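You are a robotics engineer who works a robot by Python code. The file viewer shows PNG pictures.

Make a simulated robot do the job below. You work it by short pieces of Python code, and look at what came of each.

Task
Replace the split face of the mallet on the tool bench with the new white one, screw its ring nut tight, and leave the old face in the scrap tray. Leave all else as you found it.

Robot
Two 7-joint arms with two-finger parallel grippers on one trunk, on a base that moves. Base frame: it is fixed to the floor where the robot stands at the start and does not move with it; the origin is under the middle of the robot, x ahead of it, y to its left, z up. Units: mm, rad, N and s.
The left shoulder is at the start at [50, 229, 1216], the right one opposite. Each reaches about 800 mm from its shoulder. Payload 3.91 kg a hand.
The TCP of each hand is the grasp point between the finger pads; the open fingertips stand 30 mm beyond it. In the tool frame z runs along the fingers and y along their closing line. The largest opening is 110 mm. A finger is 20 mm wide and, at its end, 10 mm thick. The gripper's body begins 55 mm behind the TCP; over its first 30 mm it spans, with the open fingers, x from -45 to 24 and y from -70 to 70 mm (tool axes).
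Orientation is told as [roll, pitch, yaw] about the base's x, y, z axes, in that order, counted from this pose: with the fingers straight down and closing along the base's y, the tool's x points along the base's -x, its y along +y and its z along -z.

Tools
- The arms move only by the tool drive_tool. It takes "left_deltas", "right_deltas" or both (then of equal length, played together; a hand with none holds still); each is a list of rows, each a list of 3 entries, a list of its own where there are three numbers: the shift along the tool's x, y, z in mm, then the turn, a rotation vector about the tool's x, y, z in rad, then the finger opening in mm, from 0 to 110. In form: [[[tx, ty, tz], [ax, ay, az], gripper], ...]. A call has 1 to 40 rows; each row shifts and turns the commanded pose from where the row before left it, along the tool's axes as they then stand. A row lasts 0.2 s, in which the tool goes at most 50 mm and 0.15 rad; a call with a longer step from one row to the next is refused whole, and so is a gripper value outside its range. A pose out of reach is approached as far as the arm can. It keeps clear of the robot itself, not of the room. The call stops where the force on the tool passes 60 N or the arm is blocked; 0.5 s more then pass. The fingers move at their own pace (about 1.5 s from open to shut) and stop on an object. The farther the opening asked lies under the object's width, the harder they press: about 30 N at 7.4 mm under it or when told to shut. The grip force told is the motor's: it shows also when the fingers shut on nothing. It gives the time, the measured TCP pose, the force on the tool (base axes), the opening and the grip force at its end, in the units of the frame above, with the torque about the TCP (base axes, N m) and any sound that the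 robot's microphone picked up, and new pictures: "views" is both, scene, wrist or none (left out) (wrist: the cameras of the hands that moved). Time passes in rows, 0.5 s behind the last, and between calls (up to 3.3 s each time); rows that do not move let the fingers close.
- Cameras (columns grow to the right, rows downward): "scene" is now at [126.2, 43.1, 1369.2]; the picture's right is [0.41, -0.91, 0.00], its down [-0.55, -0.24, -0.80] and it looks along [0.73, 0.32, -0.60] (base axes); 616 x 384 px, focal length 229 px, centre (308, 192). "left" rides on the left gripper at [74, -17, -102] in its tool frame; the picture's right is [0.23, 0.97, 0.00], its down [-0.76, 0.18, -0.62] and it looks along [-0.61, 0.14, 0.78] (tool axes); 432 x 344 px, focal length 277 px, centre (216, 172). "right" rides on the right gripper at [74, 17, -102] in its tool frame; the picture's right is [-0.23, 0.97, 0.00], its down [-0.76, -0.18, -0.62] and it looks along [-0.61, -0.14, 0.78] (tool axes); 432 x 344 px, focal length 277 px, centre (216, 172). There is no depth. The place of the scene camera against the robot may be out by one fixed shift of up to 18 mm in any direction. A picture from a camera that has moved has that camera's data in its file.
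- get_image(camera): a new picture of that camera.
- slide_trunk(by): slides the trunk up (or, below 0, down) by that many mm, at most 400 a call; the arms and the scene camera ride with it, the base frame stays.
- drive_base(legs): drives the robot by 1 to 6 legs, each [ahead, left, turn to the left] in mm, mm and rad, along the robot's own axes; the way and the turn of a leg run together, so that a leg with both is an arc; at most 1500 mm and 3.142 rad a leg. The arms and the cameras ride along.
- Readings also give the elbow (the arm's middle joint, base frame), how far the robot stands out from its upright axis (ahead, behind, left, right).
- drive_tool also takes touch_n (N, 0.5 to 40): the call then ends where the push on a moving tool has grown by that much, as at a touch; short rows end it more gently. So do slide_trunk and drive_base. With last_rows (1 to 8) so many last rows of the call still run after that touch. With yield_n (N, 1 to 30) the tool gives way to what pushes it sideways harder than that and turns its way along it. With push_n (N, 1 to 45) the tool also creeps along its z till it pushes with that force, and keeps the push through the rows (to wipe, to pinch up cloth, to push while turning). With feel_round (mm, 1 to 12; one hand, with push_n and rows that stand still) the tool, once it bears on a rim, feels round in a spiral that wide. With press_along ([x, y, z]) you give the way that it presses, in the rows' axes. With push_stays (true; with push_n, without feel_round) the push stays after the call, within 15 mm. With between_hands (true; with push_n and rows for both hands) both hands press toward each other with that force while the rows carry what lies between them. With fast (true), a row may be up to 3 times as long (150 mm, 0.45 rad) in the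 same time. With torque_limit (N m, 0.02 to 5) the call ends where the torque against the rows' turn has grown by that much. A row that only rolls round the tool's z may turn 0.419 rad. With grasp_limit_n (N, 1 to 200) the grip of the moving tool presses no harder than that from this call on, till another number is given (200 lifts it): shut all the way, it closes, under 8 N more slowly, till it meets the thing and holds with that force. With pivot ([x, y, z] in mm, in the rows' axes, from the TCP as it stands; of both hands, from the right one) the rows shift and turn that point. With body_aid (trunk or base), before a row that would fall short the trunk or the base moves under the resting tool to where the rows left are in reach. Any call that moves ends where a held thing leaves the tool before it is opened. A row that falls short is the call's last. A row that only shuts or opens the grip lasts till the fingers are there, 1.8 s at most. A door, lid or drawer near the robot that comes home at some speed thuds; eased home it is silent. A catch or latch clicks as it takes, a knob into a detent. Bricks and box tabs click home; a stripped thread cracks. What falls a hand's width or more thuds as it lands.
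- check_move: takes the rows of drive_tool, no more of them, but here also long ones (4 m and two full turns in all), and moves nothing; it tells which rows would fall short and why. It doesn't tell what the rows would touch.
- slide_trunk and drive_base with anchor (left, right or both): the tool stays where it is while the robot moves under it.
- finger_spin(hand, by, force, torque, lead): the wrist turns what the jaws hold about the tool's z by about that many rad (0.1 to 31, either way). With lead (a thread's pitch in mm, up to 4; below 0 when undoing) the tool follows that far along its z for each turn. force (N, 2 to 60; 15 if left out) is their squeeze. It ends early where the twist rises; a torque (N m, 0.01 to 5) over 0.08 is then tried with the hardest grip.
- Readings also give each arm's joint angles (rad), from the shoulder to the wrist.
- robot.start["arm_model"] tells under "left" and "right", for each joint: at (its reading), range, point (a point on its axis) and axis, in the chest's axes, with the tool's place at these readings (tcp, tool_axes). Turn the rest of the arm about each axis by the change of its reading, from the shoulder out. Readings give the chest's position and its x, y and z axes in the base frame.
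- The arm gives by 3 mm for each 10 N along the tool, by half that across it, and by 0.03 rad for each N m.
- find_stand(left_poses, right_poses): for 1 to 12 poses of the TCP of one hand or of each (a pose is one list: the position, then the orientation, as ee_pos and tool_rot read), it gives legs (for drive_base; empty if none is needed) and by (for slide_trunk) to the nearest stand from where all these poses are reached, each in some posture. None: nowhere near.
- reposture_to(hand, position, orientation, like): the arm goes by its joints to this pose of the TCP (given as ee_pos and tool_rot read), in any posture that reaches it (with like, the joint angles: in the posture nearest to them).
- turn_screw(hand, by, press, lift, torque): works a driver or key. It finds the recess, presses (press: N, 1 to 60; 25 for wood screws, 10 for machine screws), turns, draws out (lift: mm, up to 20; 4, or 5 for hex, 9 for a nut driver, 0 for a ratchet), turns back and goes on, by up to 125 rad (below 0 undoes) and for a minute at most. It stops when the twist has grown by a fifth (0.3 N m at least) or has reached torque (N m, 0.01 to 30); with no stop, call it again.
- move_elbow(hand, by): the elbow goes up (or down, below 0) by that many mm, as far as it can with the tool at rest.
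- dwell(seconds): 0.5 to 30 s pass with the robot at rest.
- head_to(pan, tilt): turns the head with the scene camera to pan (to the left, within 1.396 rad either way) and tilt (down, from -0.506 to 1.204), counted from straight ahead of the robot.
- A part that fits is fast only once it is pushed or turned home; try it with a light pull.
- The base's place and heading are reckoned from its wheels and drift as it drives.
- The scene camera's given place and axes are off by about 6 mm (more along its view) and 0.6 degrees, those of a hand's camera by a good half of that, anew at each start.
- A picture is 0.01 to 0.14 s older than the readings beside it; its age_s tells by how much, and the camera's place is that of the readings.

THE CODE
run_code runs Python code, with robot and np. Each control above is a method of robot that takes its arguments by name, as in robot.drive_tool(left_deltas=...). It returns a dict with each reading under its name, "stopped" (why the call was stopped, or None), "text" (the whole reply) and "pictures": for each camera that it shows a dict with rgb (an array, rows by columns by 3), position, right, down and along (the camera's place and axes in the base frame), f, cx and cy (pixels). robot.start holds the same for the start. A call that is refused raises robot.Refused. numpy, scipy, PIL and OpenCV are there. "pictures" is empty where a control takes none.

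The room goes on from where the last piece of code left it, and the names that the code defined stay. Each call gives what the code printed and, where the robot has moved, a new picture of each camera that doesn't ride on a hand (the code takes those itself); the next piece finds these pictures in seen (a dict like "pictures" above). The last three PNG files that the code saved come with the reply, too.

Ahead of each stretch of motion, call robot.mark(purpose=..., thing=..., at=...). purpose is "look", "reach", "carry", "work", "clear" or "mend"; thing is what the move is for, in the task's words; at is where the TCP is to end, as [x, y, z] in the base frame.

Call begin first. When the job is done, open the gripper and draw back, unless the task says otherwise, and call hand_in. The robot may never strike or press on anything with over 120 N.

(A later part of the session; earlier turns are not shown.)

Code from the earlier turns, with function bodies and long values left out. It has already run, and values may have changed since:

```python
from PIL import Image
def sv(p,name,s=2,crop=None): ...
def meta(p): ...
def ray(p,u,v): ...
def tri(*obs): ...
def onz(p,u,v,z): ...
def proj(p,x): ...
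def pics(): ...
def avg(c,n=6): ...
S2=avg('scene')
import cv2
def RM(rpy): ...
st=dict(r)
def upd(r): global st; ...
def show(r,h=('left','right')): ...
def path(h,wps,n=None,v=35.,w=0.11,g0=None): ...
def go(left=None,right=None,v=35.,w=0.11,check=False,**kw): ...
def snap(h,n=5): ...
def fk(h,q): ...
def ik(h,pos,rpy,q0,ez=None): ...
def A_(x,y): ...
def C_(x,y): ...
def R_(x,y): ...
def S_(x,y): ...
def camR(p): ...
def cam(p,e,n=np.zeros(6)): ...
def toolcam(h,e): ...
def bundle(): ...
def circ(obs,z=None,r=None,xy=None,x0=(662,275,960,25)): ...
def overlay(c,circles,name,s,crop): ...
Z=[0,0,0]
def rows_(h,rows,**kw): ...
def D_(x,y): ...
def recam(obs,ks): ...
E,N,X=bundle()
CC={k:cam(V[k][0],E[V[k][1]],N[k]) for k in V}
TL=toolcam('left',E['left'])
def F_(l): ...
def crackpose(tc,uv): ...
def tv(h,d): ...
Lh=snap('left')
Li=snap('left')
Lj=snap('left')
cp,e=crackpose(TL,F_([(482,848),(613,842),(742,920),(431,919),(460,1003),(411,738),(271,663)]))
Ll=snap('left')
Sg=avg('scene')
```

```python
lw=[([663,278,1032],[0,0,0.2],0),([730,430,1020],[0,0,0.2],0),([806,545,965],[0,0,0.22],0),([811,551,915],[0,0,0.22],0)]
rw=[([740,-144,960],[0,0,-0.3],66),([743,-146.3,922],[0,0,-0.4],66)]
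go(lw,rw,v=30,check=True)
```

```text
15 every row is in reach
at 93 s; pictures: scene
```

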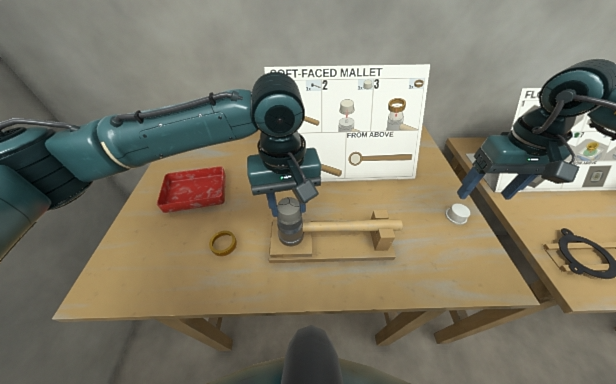

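```python
robot.mark(purpose="carry",thing="old face to the scrap tray",at=[811,551,901])
go(lw,rw,v=30)
Lm=snap('left');sv(Lm,'a.png')
R4=snap('right');sv(R4,'r.png');Sh=avg('scene',8);sv(Sh,'b.png',12,(260,195,330,270))
```

```text
t 96.6 stopped: None
left [809.9, 551.2, 916.1] [0.005, -0.002, 0.223] F [-0.3, 0.2, -0.2] T [0.0, -0.03, 0.01] open 42.3 grip 30.2 q [1.244, 0.752, -1.375, 1.21, 1.354, -1.459, 0.67]
right [741.3, -147.2, 921.6] [0.004, 0.007, -0.4] F [0.4, -0.5, 0.0] T [0.02, 0.02, -0.01] open 66.3 grip 0.0 q [1.335, 1.058, -1.573, 1.494, -1.667, 1.358, -2.297]
  left joints allow a turn about the tool's z of : [3.665, -2.269]
  right joints allow a turn about the tool's z of : [5.236, -0.698]
at 97 s; pictures: scene, a.png, r.png, b.png
```

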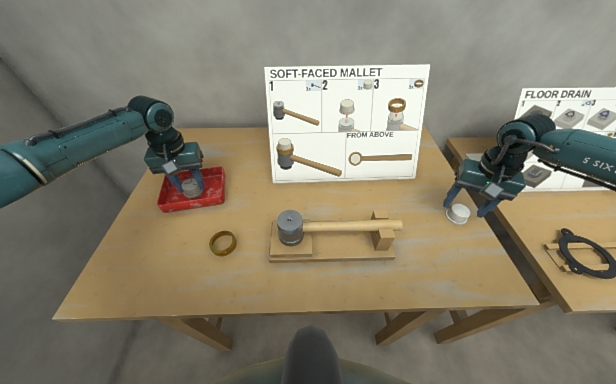

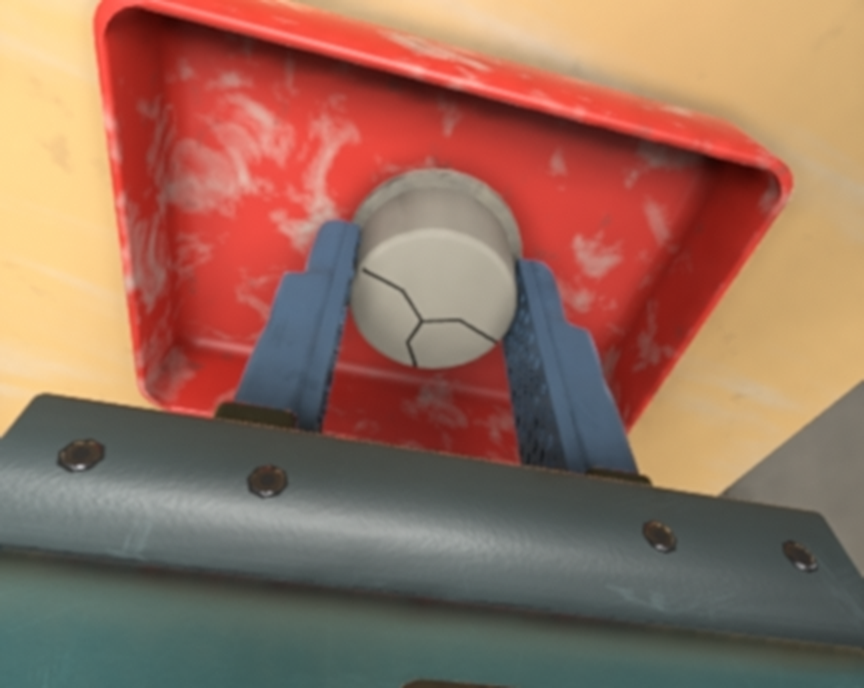

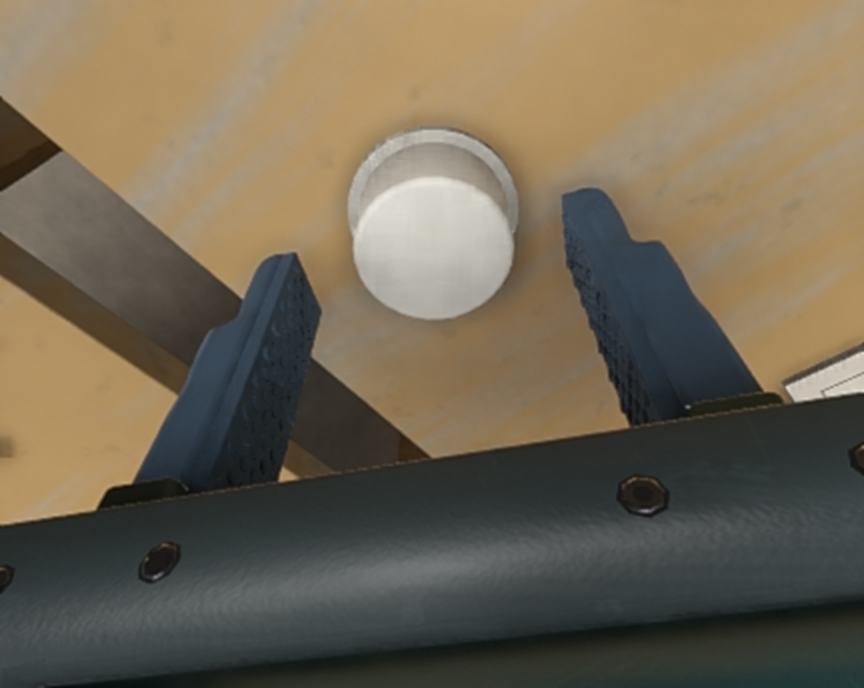

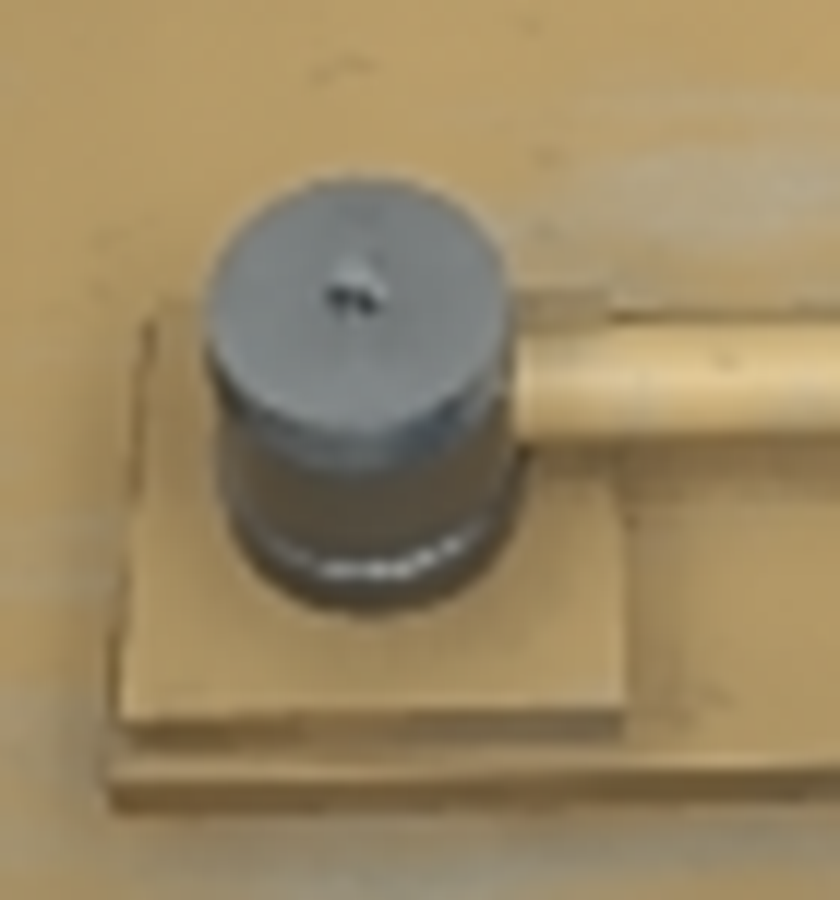

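```python
rows_('left',[[[0,0,4],Z,0]]*2+[[[0,0,2],Z,0]]*8,touch_n=2.5)
from scipy.ndimage import map_coordinates,gaussian_filter
def edges(c,x,y,z,r,angs,w=4,sign=0,ch=None):
    img=np.asarray(c['rgb'],float);out=[]
    for t in angs:
        a=proj(c,[x+r*np.cos(t),y+r*np.sin(t),z]);b=proj(c,[x+(r+1)*np.cos(t),y+(r+1)*np.sin(t),z]);n=(b-a)/np.linalg.norm(b-a)
        s=np.arange(-w,w+.01,.1);pp=a+s[:,None]*n
        v=np.stack([map_coordinates(img[...,k],[pp[:,1]-.5,pp[:,0]-.5],order=3) for k in range(3)],1)
        g=np.gradient(v,axis=0);g=np.linalg.norm(g,axis=1) if sign==0 else sign*(g.sum(1) if ch is None else g@ch)
        g=gaussian_filter(g,3);out.append(tuple(pp[np.argmax(g)]))
    return out
def dots(c,pts,name,s,crop):
    im=np.array(Image.fromarray(np.asarray(c['rgb']).astype('uint8')).crop(crop).resize(((crop[2]-crop[0])*s,(crop[3]-crop[1])*s),Image.LANCZOS))
    for p in pts:
        u=(np.array(p)-crop[:2])*s;cv2.circle(im,(int(u[0]),int(u[1])),2,(0,0,255),-1)
    Image.fromarray(im).save(name)
TR=toolcam('right',E['right'])
def T_(T,p): q=dict(T);q['rgb']=p['rgb'];return q
c0,_=circ([(TR,[(216,89),(177,124),(216,159.5),(257,124)])],r=20.9,x0=(0,0,36,20));print(c0)
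e4=edges(T_(TR,R4),*c0,np.linspace(0,6.2,32),w=2.5,sign=-1)
print(circ([(TR,e4)],r=20.9,x0=c0))
c3=CC['R3'];c1,_=circ([(c3,[(198,93.5),(175,115),(199,136),(222.5,114)])],r=20.9,x0=(743,-146,885,20))
e3=edges(c3,*c1,np.linspace(0,6.2,32),w=1.5,sign=-1);c4=cam(R4,E['right'])
print(circ([(c3,e3)],r=20.9,x0=c1),circ([(c4,e4)],r=20.9,x0=c1),circ([(c3,e3),(c4,e4)],x0=c1))
dots(R4,e4,'a.png',7,(140,40,300,180))
```

```text
t 98.4 stopped: stopped in row 7 (left hand): the force on the tool changed by as much as was asked; the commanded pose now lies on the row's line, as far along as the tool got
left [809.7, 550.9, 904.0] [0.005, -0.002, 0.223] F [0.0, -0.1, 1.7] T [-0.06, -0.01, -0.03] open 42.4 grip 29.9 q [1.222, 0.744, -1.375, 1.192, 1.346, -1.436, 0.663]
  left joints allow a turn about the tool's z of : [3.665, -2.269]
  stopped in row 7 (left hand) : the force on the tool changed by as much as was asked; the commanded pose now lies on the row's line, as far along as the tool got
[-2.33 -0.23 34.14 20.9 ]
(array([-2.02, -0.37, 33.83, 20.9 ]), 0.08)
(array([ 742.71, -145.94,  888.63,   20.9 ]), 0.13) (array([ 743.38, -147.6 ,  887.6 ,   20.9 ]), 0.08) (array([ 740.4 , -145.31,  893.78,   20.16]), 0.38)
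at 98 s; pictures: scene, a.png
```

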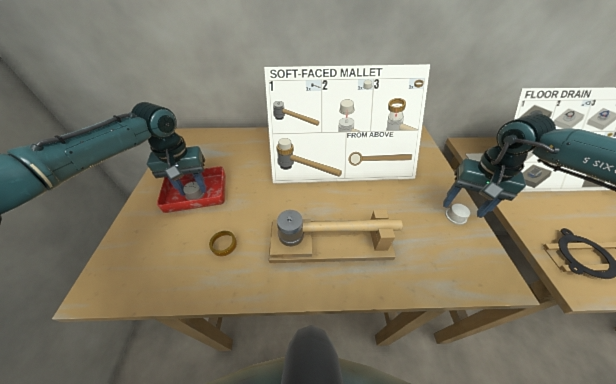

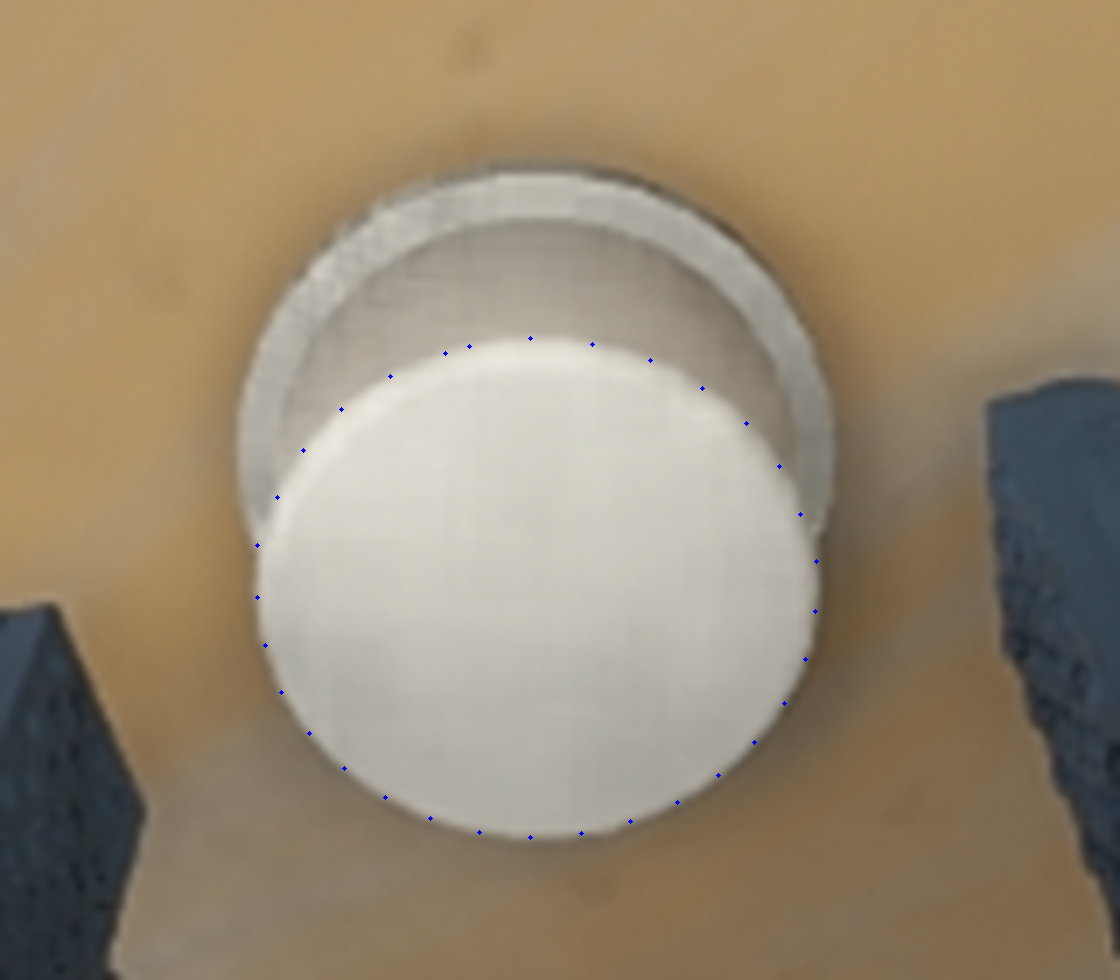

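```python
robot.mark(purpose="clear",thing="old face in the scrap tray",at=[808,550,960])
rows_('left',[[Z,Z,62]])
robot.mark(purpose="reach",thing="new white face",at=[743.3,-147.6,900])
tg=np.array(st['right_ee_pos'])+RM(R4['rot'])@np.array([-2.0,-0.35,21.7]);print(tg)
go([([808,550,950],[0,0,0.25],64),([720,483,975],[0,0,0.55],74),([656.3,434.4,935],[0,0,0.8],74)],[(tg,[0,0,-0.4],62)],v=30)
R5=snap('right')
def facefit(p,z0=12):
    c0=np.array([0,0,z0,20.9])
    for w in (6,2.5):
        e=edges(T_(TR,p),*c0,np.linspace(0,6.2,32),w=w,sign=-1);c0,s=circ([(TR,e)],r=20.9,x0=c0)
    return c0,s,e
c0,s,e=facefit(R5);print(c0,s);dots(R5,e,'a.png',7,(140,40,300,220))
Ln=snap('left');sv(Ln,'b.png')
```

```text
t 98.9 stopped: None
left [810.9, 551.3, 904.2] [0.005, -0.002, 0.223] F [0.2, -0.1, 0.2] T [0.03, -0.01, 0.04] open 62.3 grip 0.0 q [1.222, 0.74, -1.375, 1.187, 1.346, -1.436, 0.661]
  left_mean force : [-0.1, 0.05, -0.08]
  right_mean force : [-0.09, 0.09, 0.35]
  left joints allow a turn about the tool's z of : [3.665, -2.269]
[ 742.99966702 -147.96208298  900.0853054 ]
t 101.6 stopped: None
left [657.8, 433.5, 934.2] [0.001, 0.001, 0.799] F [-0.7, 0.6, -0.1] T [0.01, 0.01, 0.02] open 74.1 grip 0.0 q [1.14, 0.878, -1.361, 1.988, 1.271, -1.564, 1.88]
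right [742.4, -147.5, 900.0] [-0.001, -0.001, -0.4] F [-0.2, 0.3, -0.7] T [-0.01, 0.0, -0.02] open 61.9 grip 0.0 q [1.297, 1.038, -1.583, 1.464, -1.686, 1.309, -2.3]
  left joints allow a turn about the tool's z of : [4.887, -1.222]
  right joints allow a turn about the tool's z of : [5.236, -0.698]
[-0.5  -1.04 13.44 20.9 ] 0.11
at 102 s; pictures: scene, a.png, b.png
```

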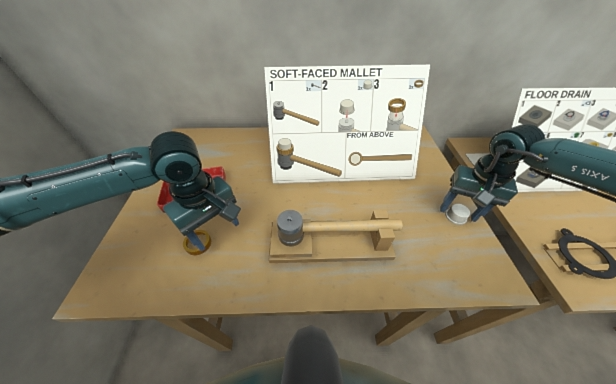

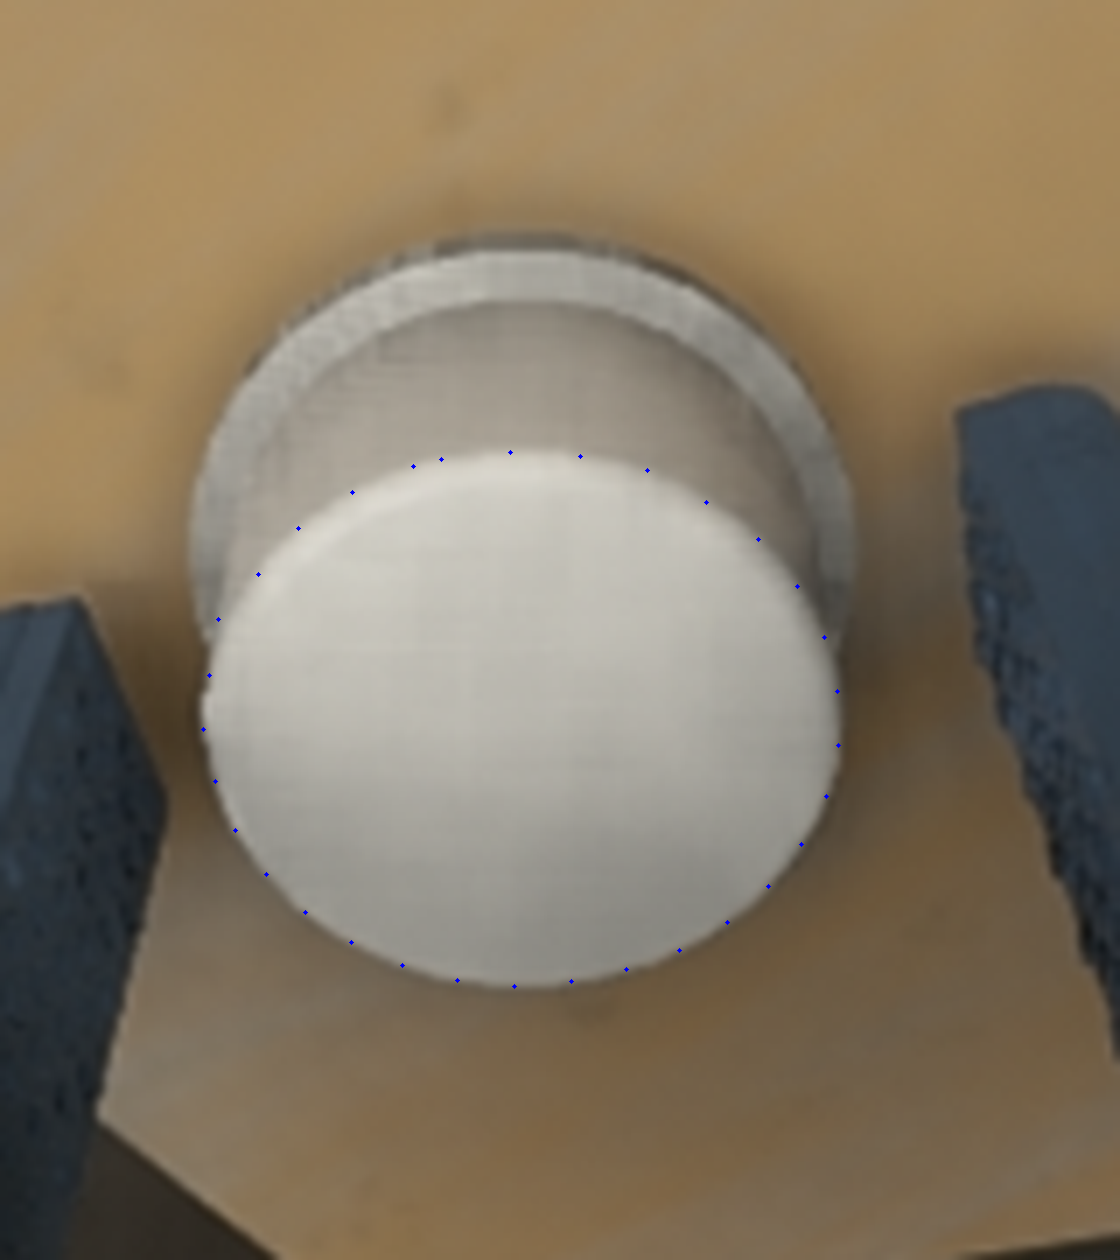

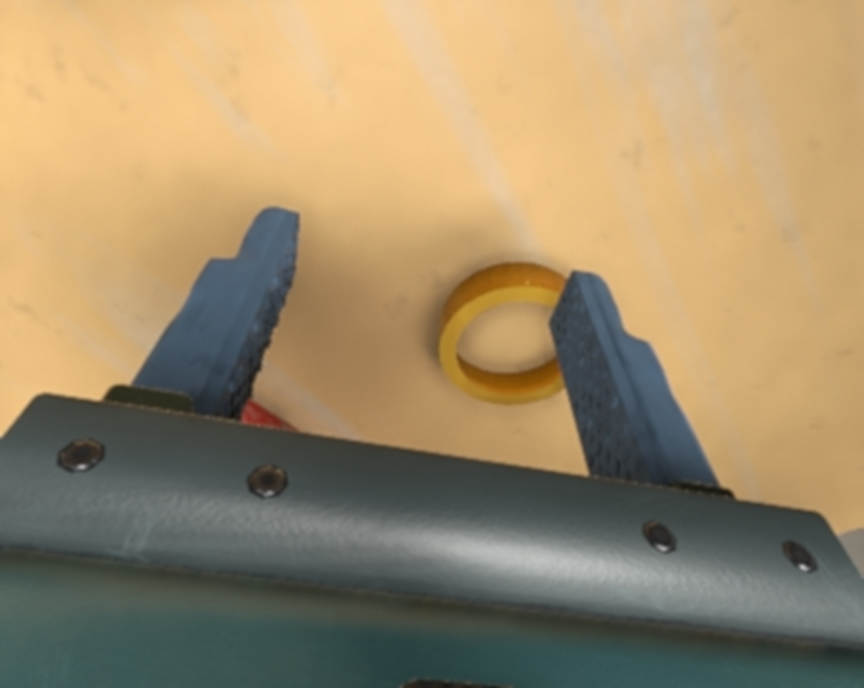

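```python
print(st['text'][-400:])
Si=avg('scene')
Image.fromarray(np.vstack([Sh['rgb'][140:290,130:500],Si['rgb'][140:290,130:500]]).astype('uint8')).resize((1480,1200),Image.LANCZOS).save('c.png')
cn=cam(Ln,E['left'])
c0,_=circ([(cn,[(219.5,174),(250,202),(228,152),(258,143),(232,195)])],r=28.4,x0=(656,490,880,28));print(c0)
overlay(cn,[c0],'a.png',7,(180,100,320,230))
Ln2=snap('left');print(np.abs(Ln2['rgb']-Ln['rgb']).mean())
```

```text
oints allow a turn about the tool's z of: [4.887, -1.222]
right joints allow a turn about the tool's z of: [5.236, -0.698]
trunk travel left (down, up): [-437.0, 66.0]
robot x, y, heading: [258.7, 234.1, -0.006]
stands out: [536.0, 295.0, 519.0, 545.0]
chest position: [254.4, 234.5, 1217.8]
chest axes: [[1.0, -0.0011, 0.0], [0.0011, 1.0, 0.0001], [0.0, -0.0001, 1.0]]
head pan, tilt: [0.002, 0.848]
[657.46 491.75 877.39  28.4 ]
1.9193112080103358
at 102 s; pictures: c.png, a.png
```

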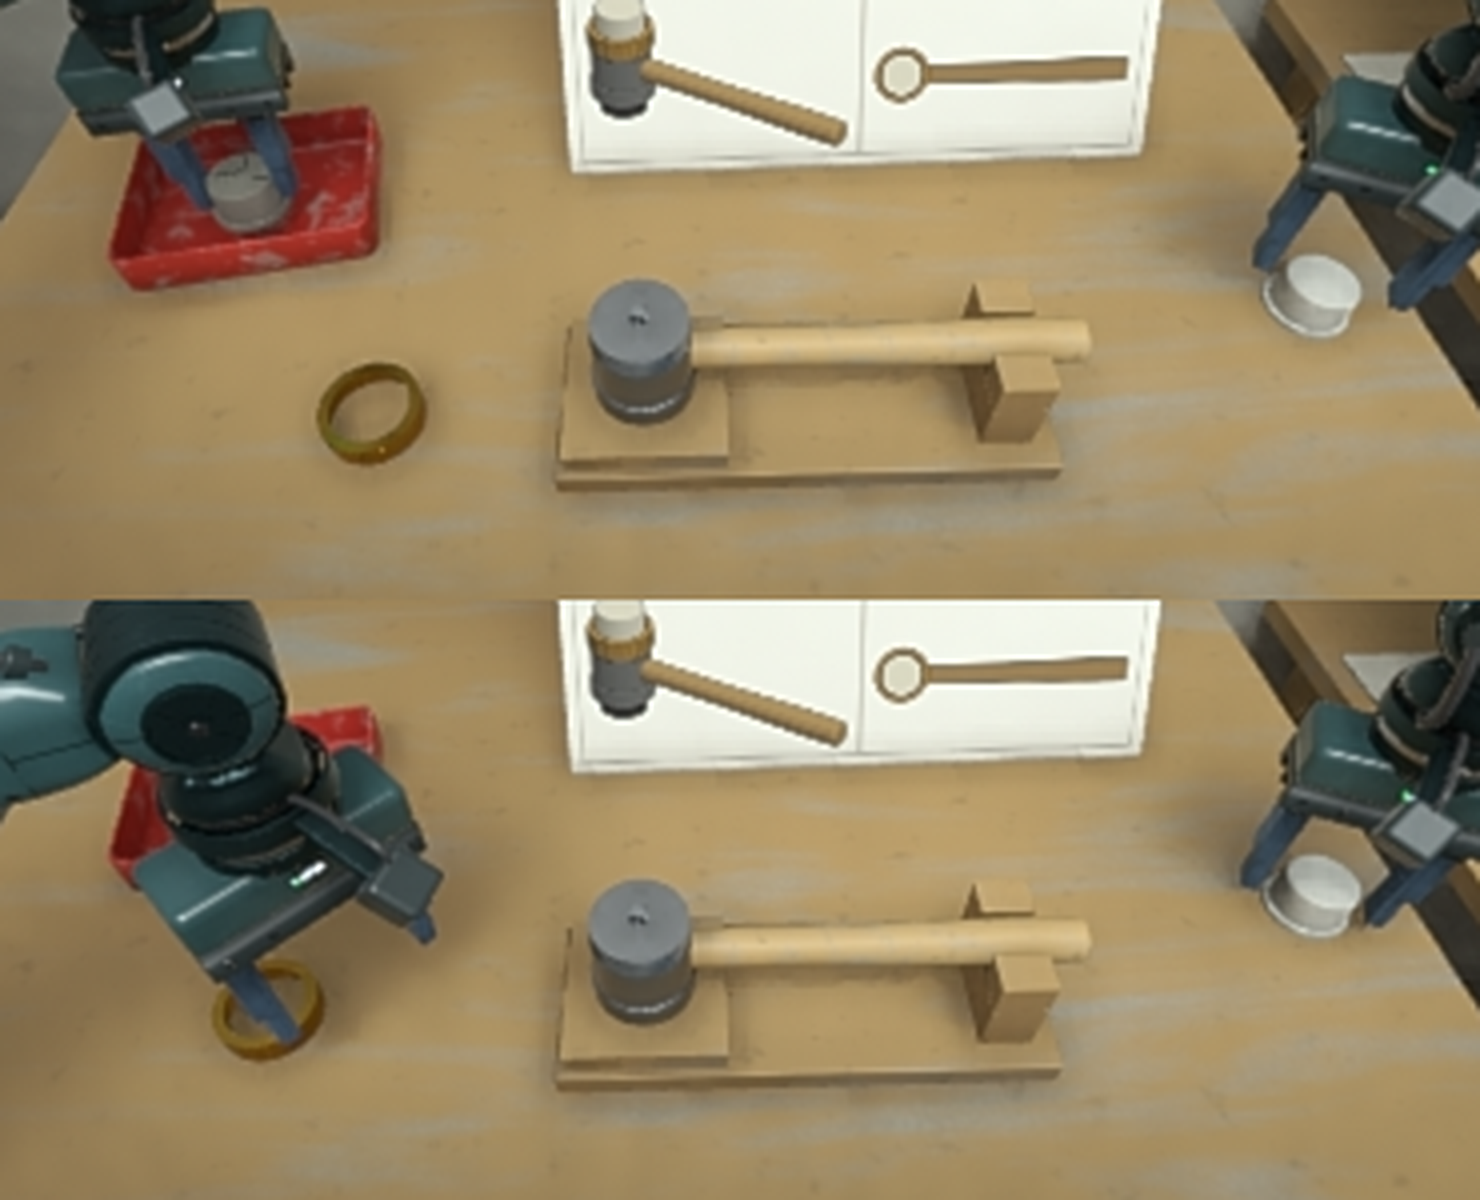

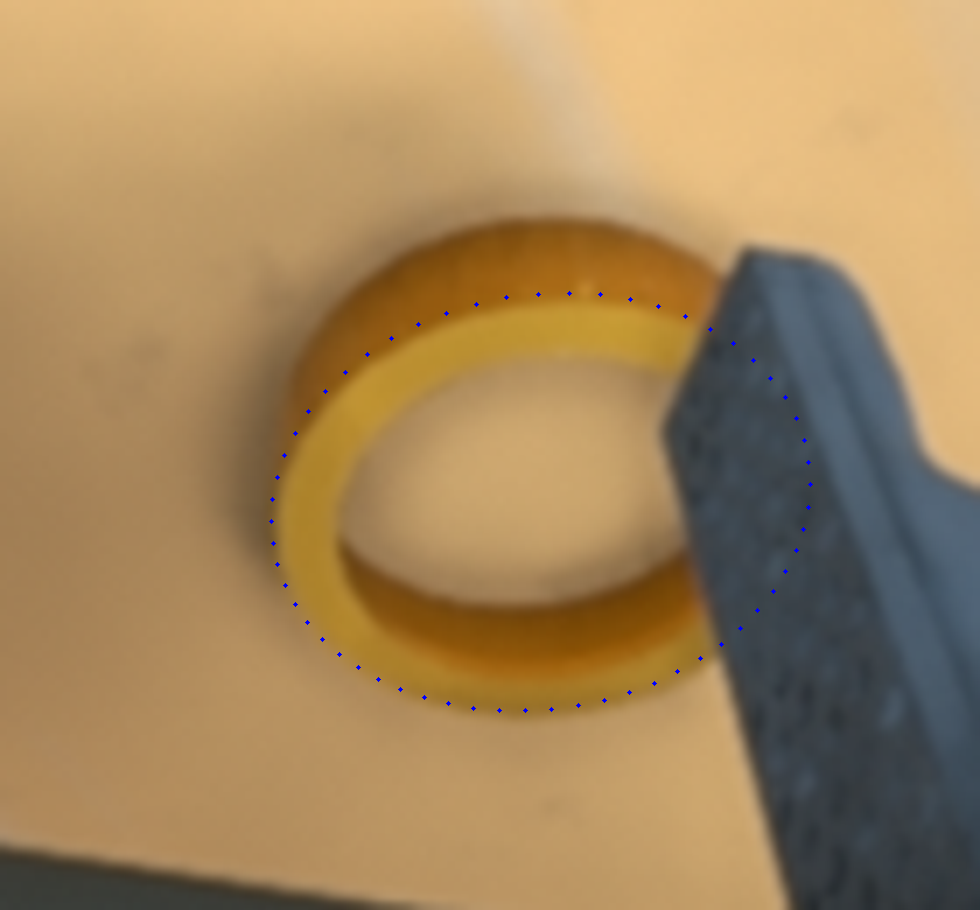

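```python
robot.mark(purpose="reach",thing="new white face",at=[742.5,-148.3,899.5])
rows_('right',[[[-0.3,-0.8,0.7],Z,54],[Z,Z,0],[Z,Z,0]])
R6=snap('right');print(facefit(R6)[:2])
lw=[([657.5,488,930],[0,0,0.9],76),([657.5,492.5,918],[0,0,0.9],76)]
rw=[([741,-146,935],[0,0,-0.4],0),([710,0,1030],[0,0,-0.25],0),([664,255,1040],[0,0,0],0),([662.5,273.5,1020],[0,0,0],0)]
go(lw,rw,v=32,check=True)
```

```text
t 102.7 stopped: None
right [742.3, -147.7, 898.9] [-0.001, -0.001, -0.4] F [0.8, 0.2, 0.8] T [-0.02, -0.02, 0.01] open 42.3 grip 29.7 q [1.295, 1.038, -1.583, 1.459, -1.686, 1.307, -2.306]
  left_mean force : [0.24, -0.2, -0.1]
  right_mean force : [0.05, -0.1, 0.14]
  right joints allow a turn about the tool's z of : [5.236, -0.698]
(array([ 0.13, -0.24, 12.53, 20.9 ]), 0.17)
18 every row is in reach
at 103 s; pictures: scene
```

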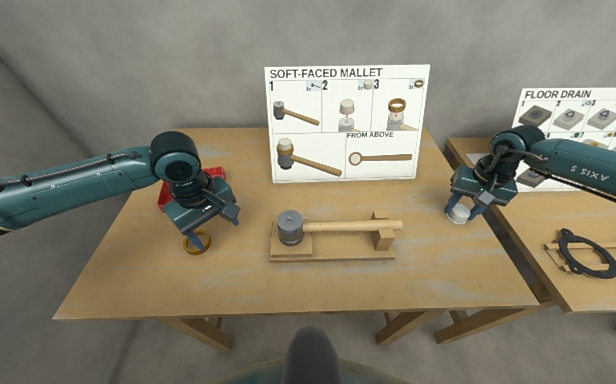

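```python
robot.mark(purpose="carry",thing="new white face",at=[662.5,273.5,996])
go(lw,rw,v=32)
R7=snap('right');print(facefit(R7)[:2]);sv(R7,'a.png',7,(140,20,300,200))
Lo=snap('left');sv(Lo,'b.png');Sj=avg('scene',8);sv(Sj,'c.png',12,(260,185,330,260))
```

```text
t 106.8 stopped: None
left [655.5, 493.3, 917.4] [0.0, 0.003, 0.9] F [0.4, 0.4, -0.7] T [0.01, 0.0, -0.03] open 74.1 grip 0.0 q [1.098, 1.038, -1.367, 1.977, 1.274, -1.475, 1.829]
right [661.8, 273.3, 1018.4] [-0.003, -0.003, 0.005] F [0.7, -0.5, -1.2] T [0.01, 0.03, 0.0] open 42.2 grip 30.0 q [1.511, 0.154, -1.531, 1.635, -1.632, 1.607, -1.667]
  left joints allow a turn about the tool's z of : [4.887, -1.222]
  right joints allow a turn about the tool's z of : [4.712, -1.222]
(array([-2.000e-02, -3.800e-01,  1.312e+01,  2.090e+01]), 0.21)
at 107 s; pictures: scene, a.png, b.png, c.png
```

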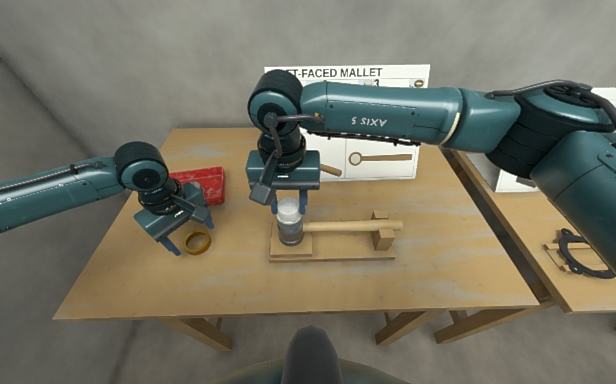

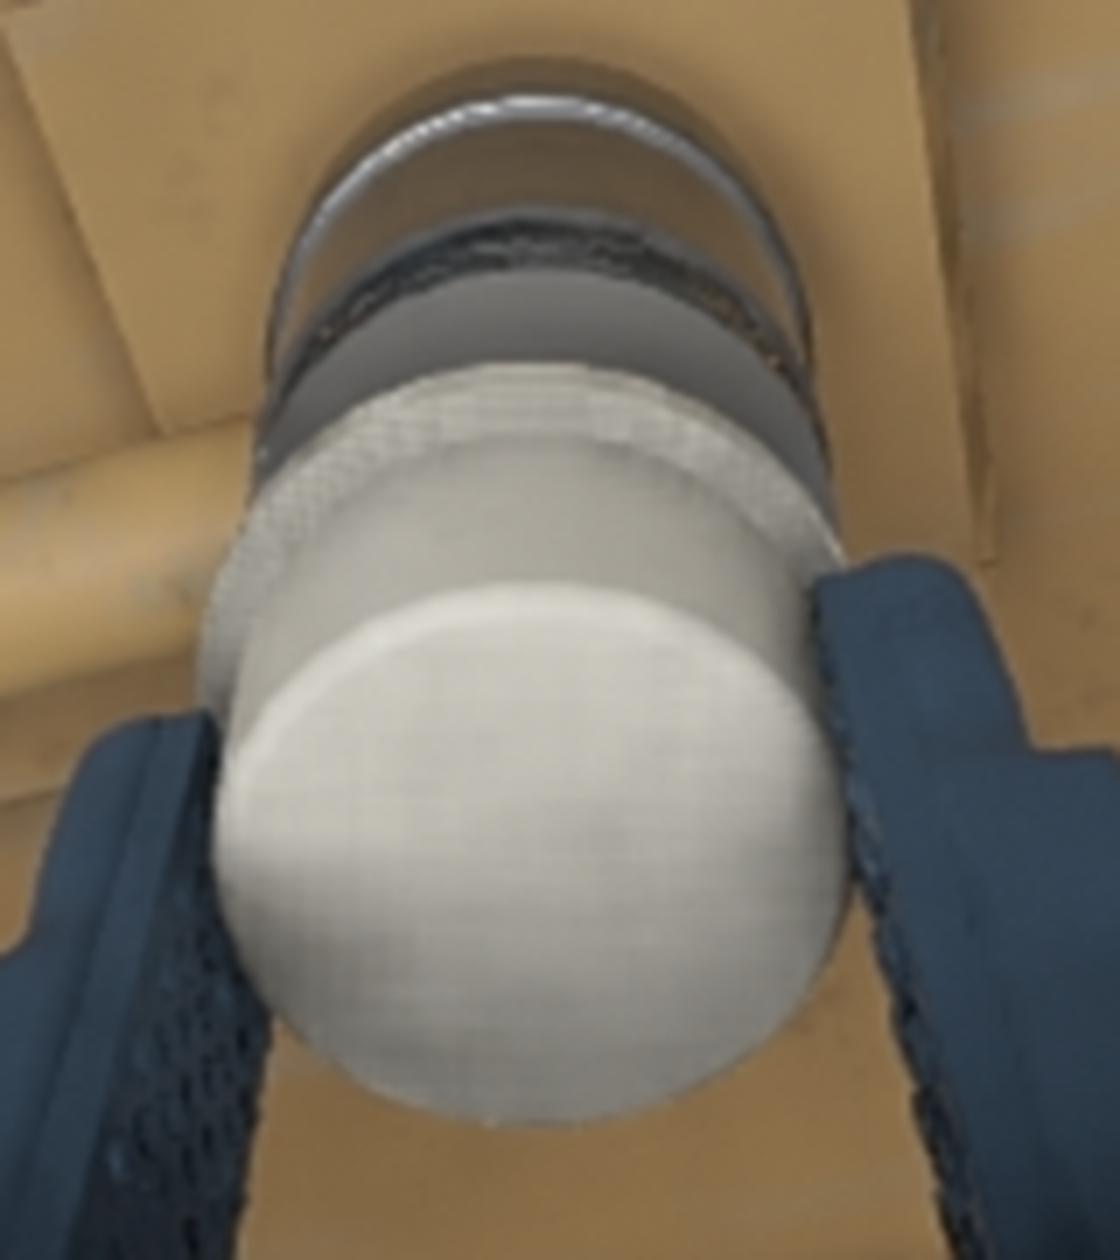

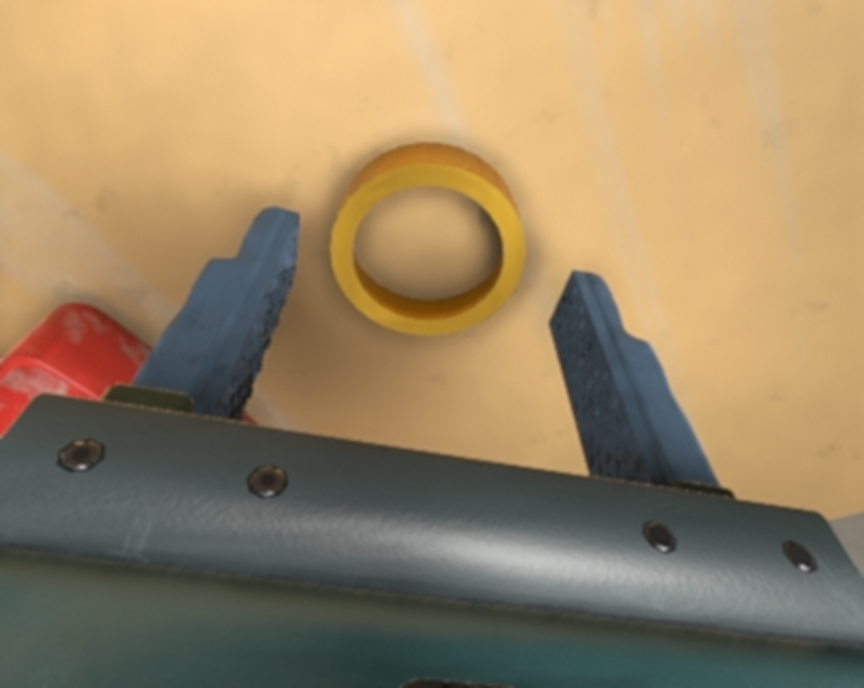

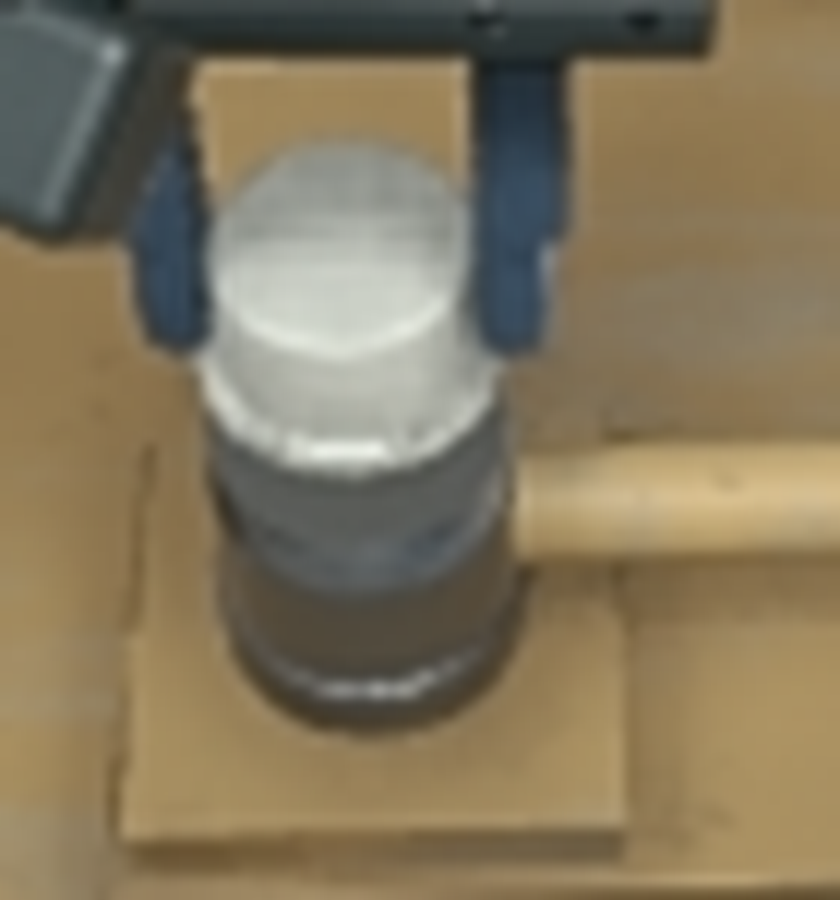

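```python
def G_(l): return [(140+x/7,20+y/7) for x,y in l]
def SC(p): q=dict(CC['S2']);q['rgb']=p['rgb'];return q
print(S2['position'],Sh['position'],Sj['position'])
e=edges(SC(Sh),662.5,273.5,958,24.5,np.linspace(-1.7,1.7,16),w=1.5,sign=1,ch=np.array([1,0,-1.]))
print('scene head top',circ([(SC(Sh),e+[S_(360,434)])],z=958))
e=edges(SC(S2),662.5,273.5,984,20.9,np.linspace(0,6.2,24),w=1.2);print('scene old face',circ([(SC(S2),e)],z=984))
e=edges(SC(Sj),662.5,273.5,1005.8,20.9,np.linspace(0,6.2,24),w=1.2);print('scene new face',circ([(SC(Sj),e)],z=1005.8))
hp=G_([(270,465),(310,385),(380,318),(460,280),(540,268),(630,280),(710,322),(780,395),(822,480)])
for z in (59,61,63): print('head in tool',circ([(TR,hp)],z=z,x0=(0,0,60,24)),circ([(TR,hp)],z=z,r=24.5,x0=(0,0,60,24)))
fp=G_([(197,680),(210,590),(260,490),(340,417),(430,376),(530,362),(630,376),(720,418),(800,493),(845,565)])
print('flange',circ([(TR,fp)],z=37.5,x0=(0,0,38,24)))
c7=cam(R7,E['right']);print(circ([(c7,hp)],z=958,r=24.5))
def ringfit(p,z0=15,xy=(0,0),angs=np.linspace(0,6.2,32)):
    c0=np.array([*xy,z0,28.5])
    a=np.linspace(np.pi-1.2-0.23,np.pi+1.2-0.23,14)
    for w in (6,2.5):
        e=edges(T_(TL,p),*c0,a,w=w)+edges(T_(TL,p),*c0,np.linspace(-1.4,0.9,12),w=min(w,3),sign=1,ch=np.array([1,-1.2,0]));c0,s=circ([(TL,e)],r=28.5,x0=c0)
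    return c0,s,e
print('ring earlier held',ringfit(Lh)[:2]);c0,s,e=ringfit(Lo,39);print('ring now',c0,s);dots(Lo,e,'a.png',7,(140,40,300,200))
```

```text
[ 377.6  235.  1348.7] [ 377.7  234.9 1349.4] [ 377.6  235.  1349.5]
scene head top (array([659.55, 273.57, 958.  ,  25.9 ]), 0.21)
scene old face (array([660.12, 273.13, 984.  ,  20.76]), 0.6)
scene new face (array([ 659.56,  273.37, 1005.8 ,   20.99]), 0.72)
head in tool (array([ 1.53,  1.06, 59.  , 23.69]), 0.11) (array([ 0.56,  0.81, 59.  , 24.5 ]), 0.27)
head in tool (array([ 0.67,  0.87, 61.  , 24.  ]), 0.11) (array([6.00e-02, 7.10e-01, 6.10e+01, 2.45e+01]), 0.19)
head in tool (array([-0.2 ,  0.68, 63.  , 24.31]), 0.12) (array([-0.44,  0.62, 63.  , 24.5 ]), 0.13)
flange (array([ 0.66, -0.23, 37.5 , 24.94]), 0.09)
(array([663.73, 273.7 , 958.  ,  24.5 ]), 0.23)
ring earlier held (array([-0.03,  0.64, 16.73, 28.5 ]), 0.57)
ring now [-2.34 -0.09 40.81 28.5 ] 0.55
at 107 s; pictures: a.png
```

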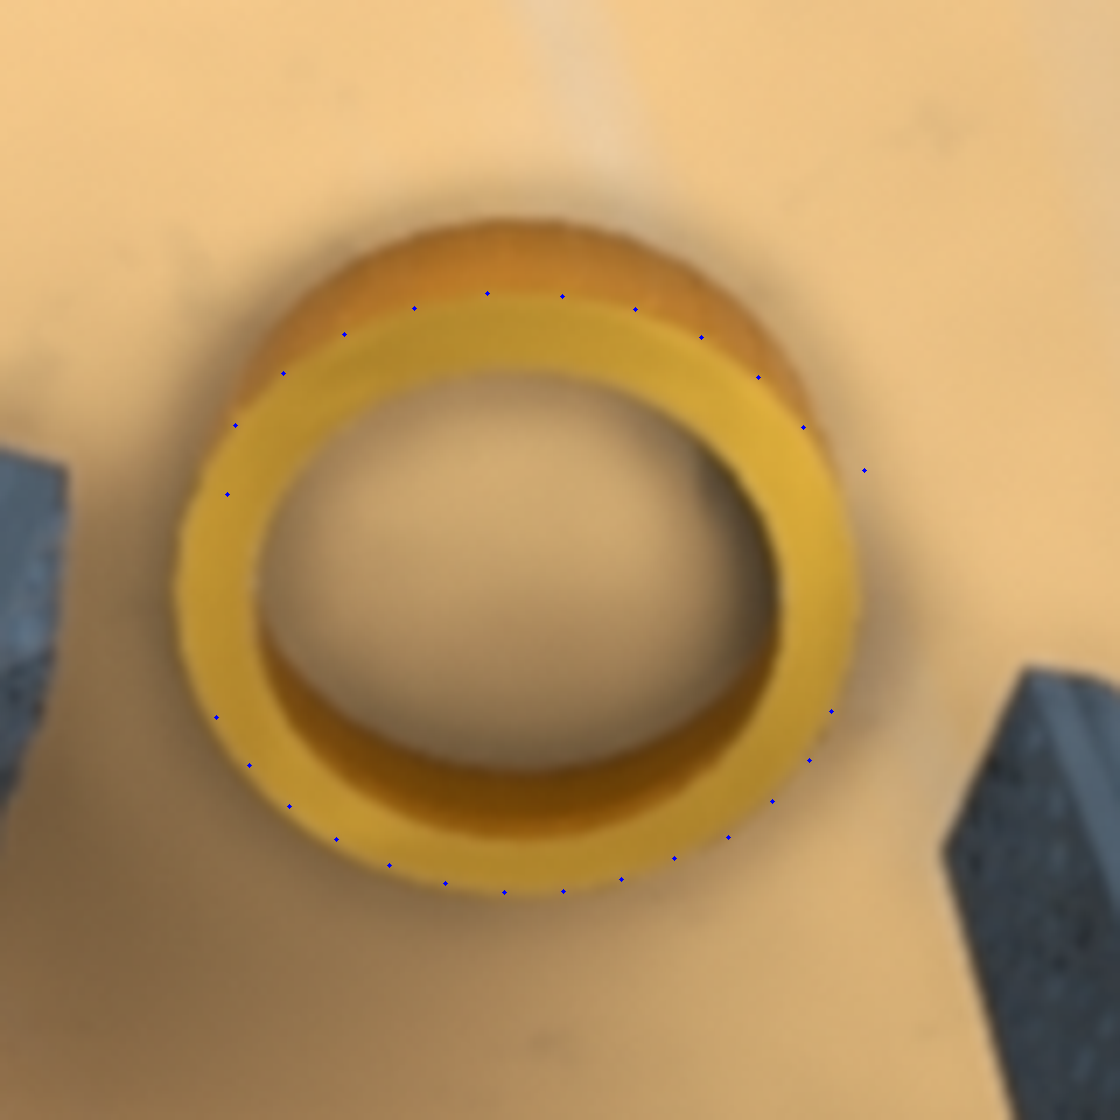

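```python
robot.mark(purpose="carry",thing="new white face",at=[662.3,273.8,996])
rows_('right',[[[-0.2,0.7,4],Z,0],[[0,0,4],Z,0]]+[[[0,0,2],Z,0]]*10,touch_n=6)
R8=snap('right');print(facefit(R8)[:2]);sv(R8,'a.png',7,(140,20,300,200))
Sk=avg('scene',8);sv(Sk,'c.png',12,(260,195,330,270))
e=edges(SC(Sk),662.5,273.5,984,20.9,np.linspace(0,6.2,24),w=1.2);print('scene new face',circ([(SC(Sk),e)],z=984))
```

```text
t 109.8 stopped: stopped in row 12 (right hand): the force on the tool changed by as much as was asked; the commanded pose now lies on the row's line, as far along as the tool got
right [662.1, 275.1, 995.7] [-0.002, -0.005, 0.005] F [0.6, -0.7, 1.1] T [0.01, -0.02, 0.02] open 42.2 grip 30.0 q [1.477, 0.154, -1.564, 1.627, -1.669, 1.571, -1.672]
  right joints allow a turn about the tool's z of : [4.712, -1.222]
  stopped in row 12 (right hand) : the force on the tool changed by as much as was asked; the commanded pose now lies on the row's line, as far along as the tool got
(array([-0.04, -0.39, 13.1 , 20.9 ]), 0.23)
scene new face (array([659.9 , 273.19, 984.  ,  21.15]), 1.26)
at 110 s; pictures: scene, a.png, c.png
```

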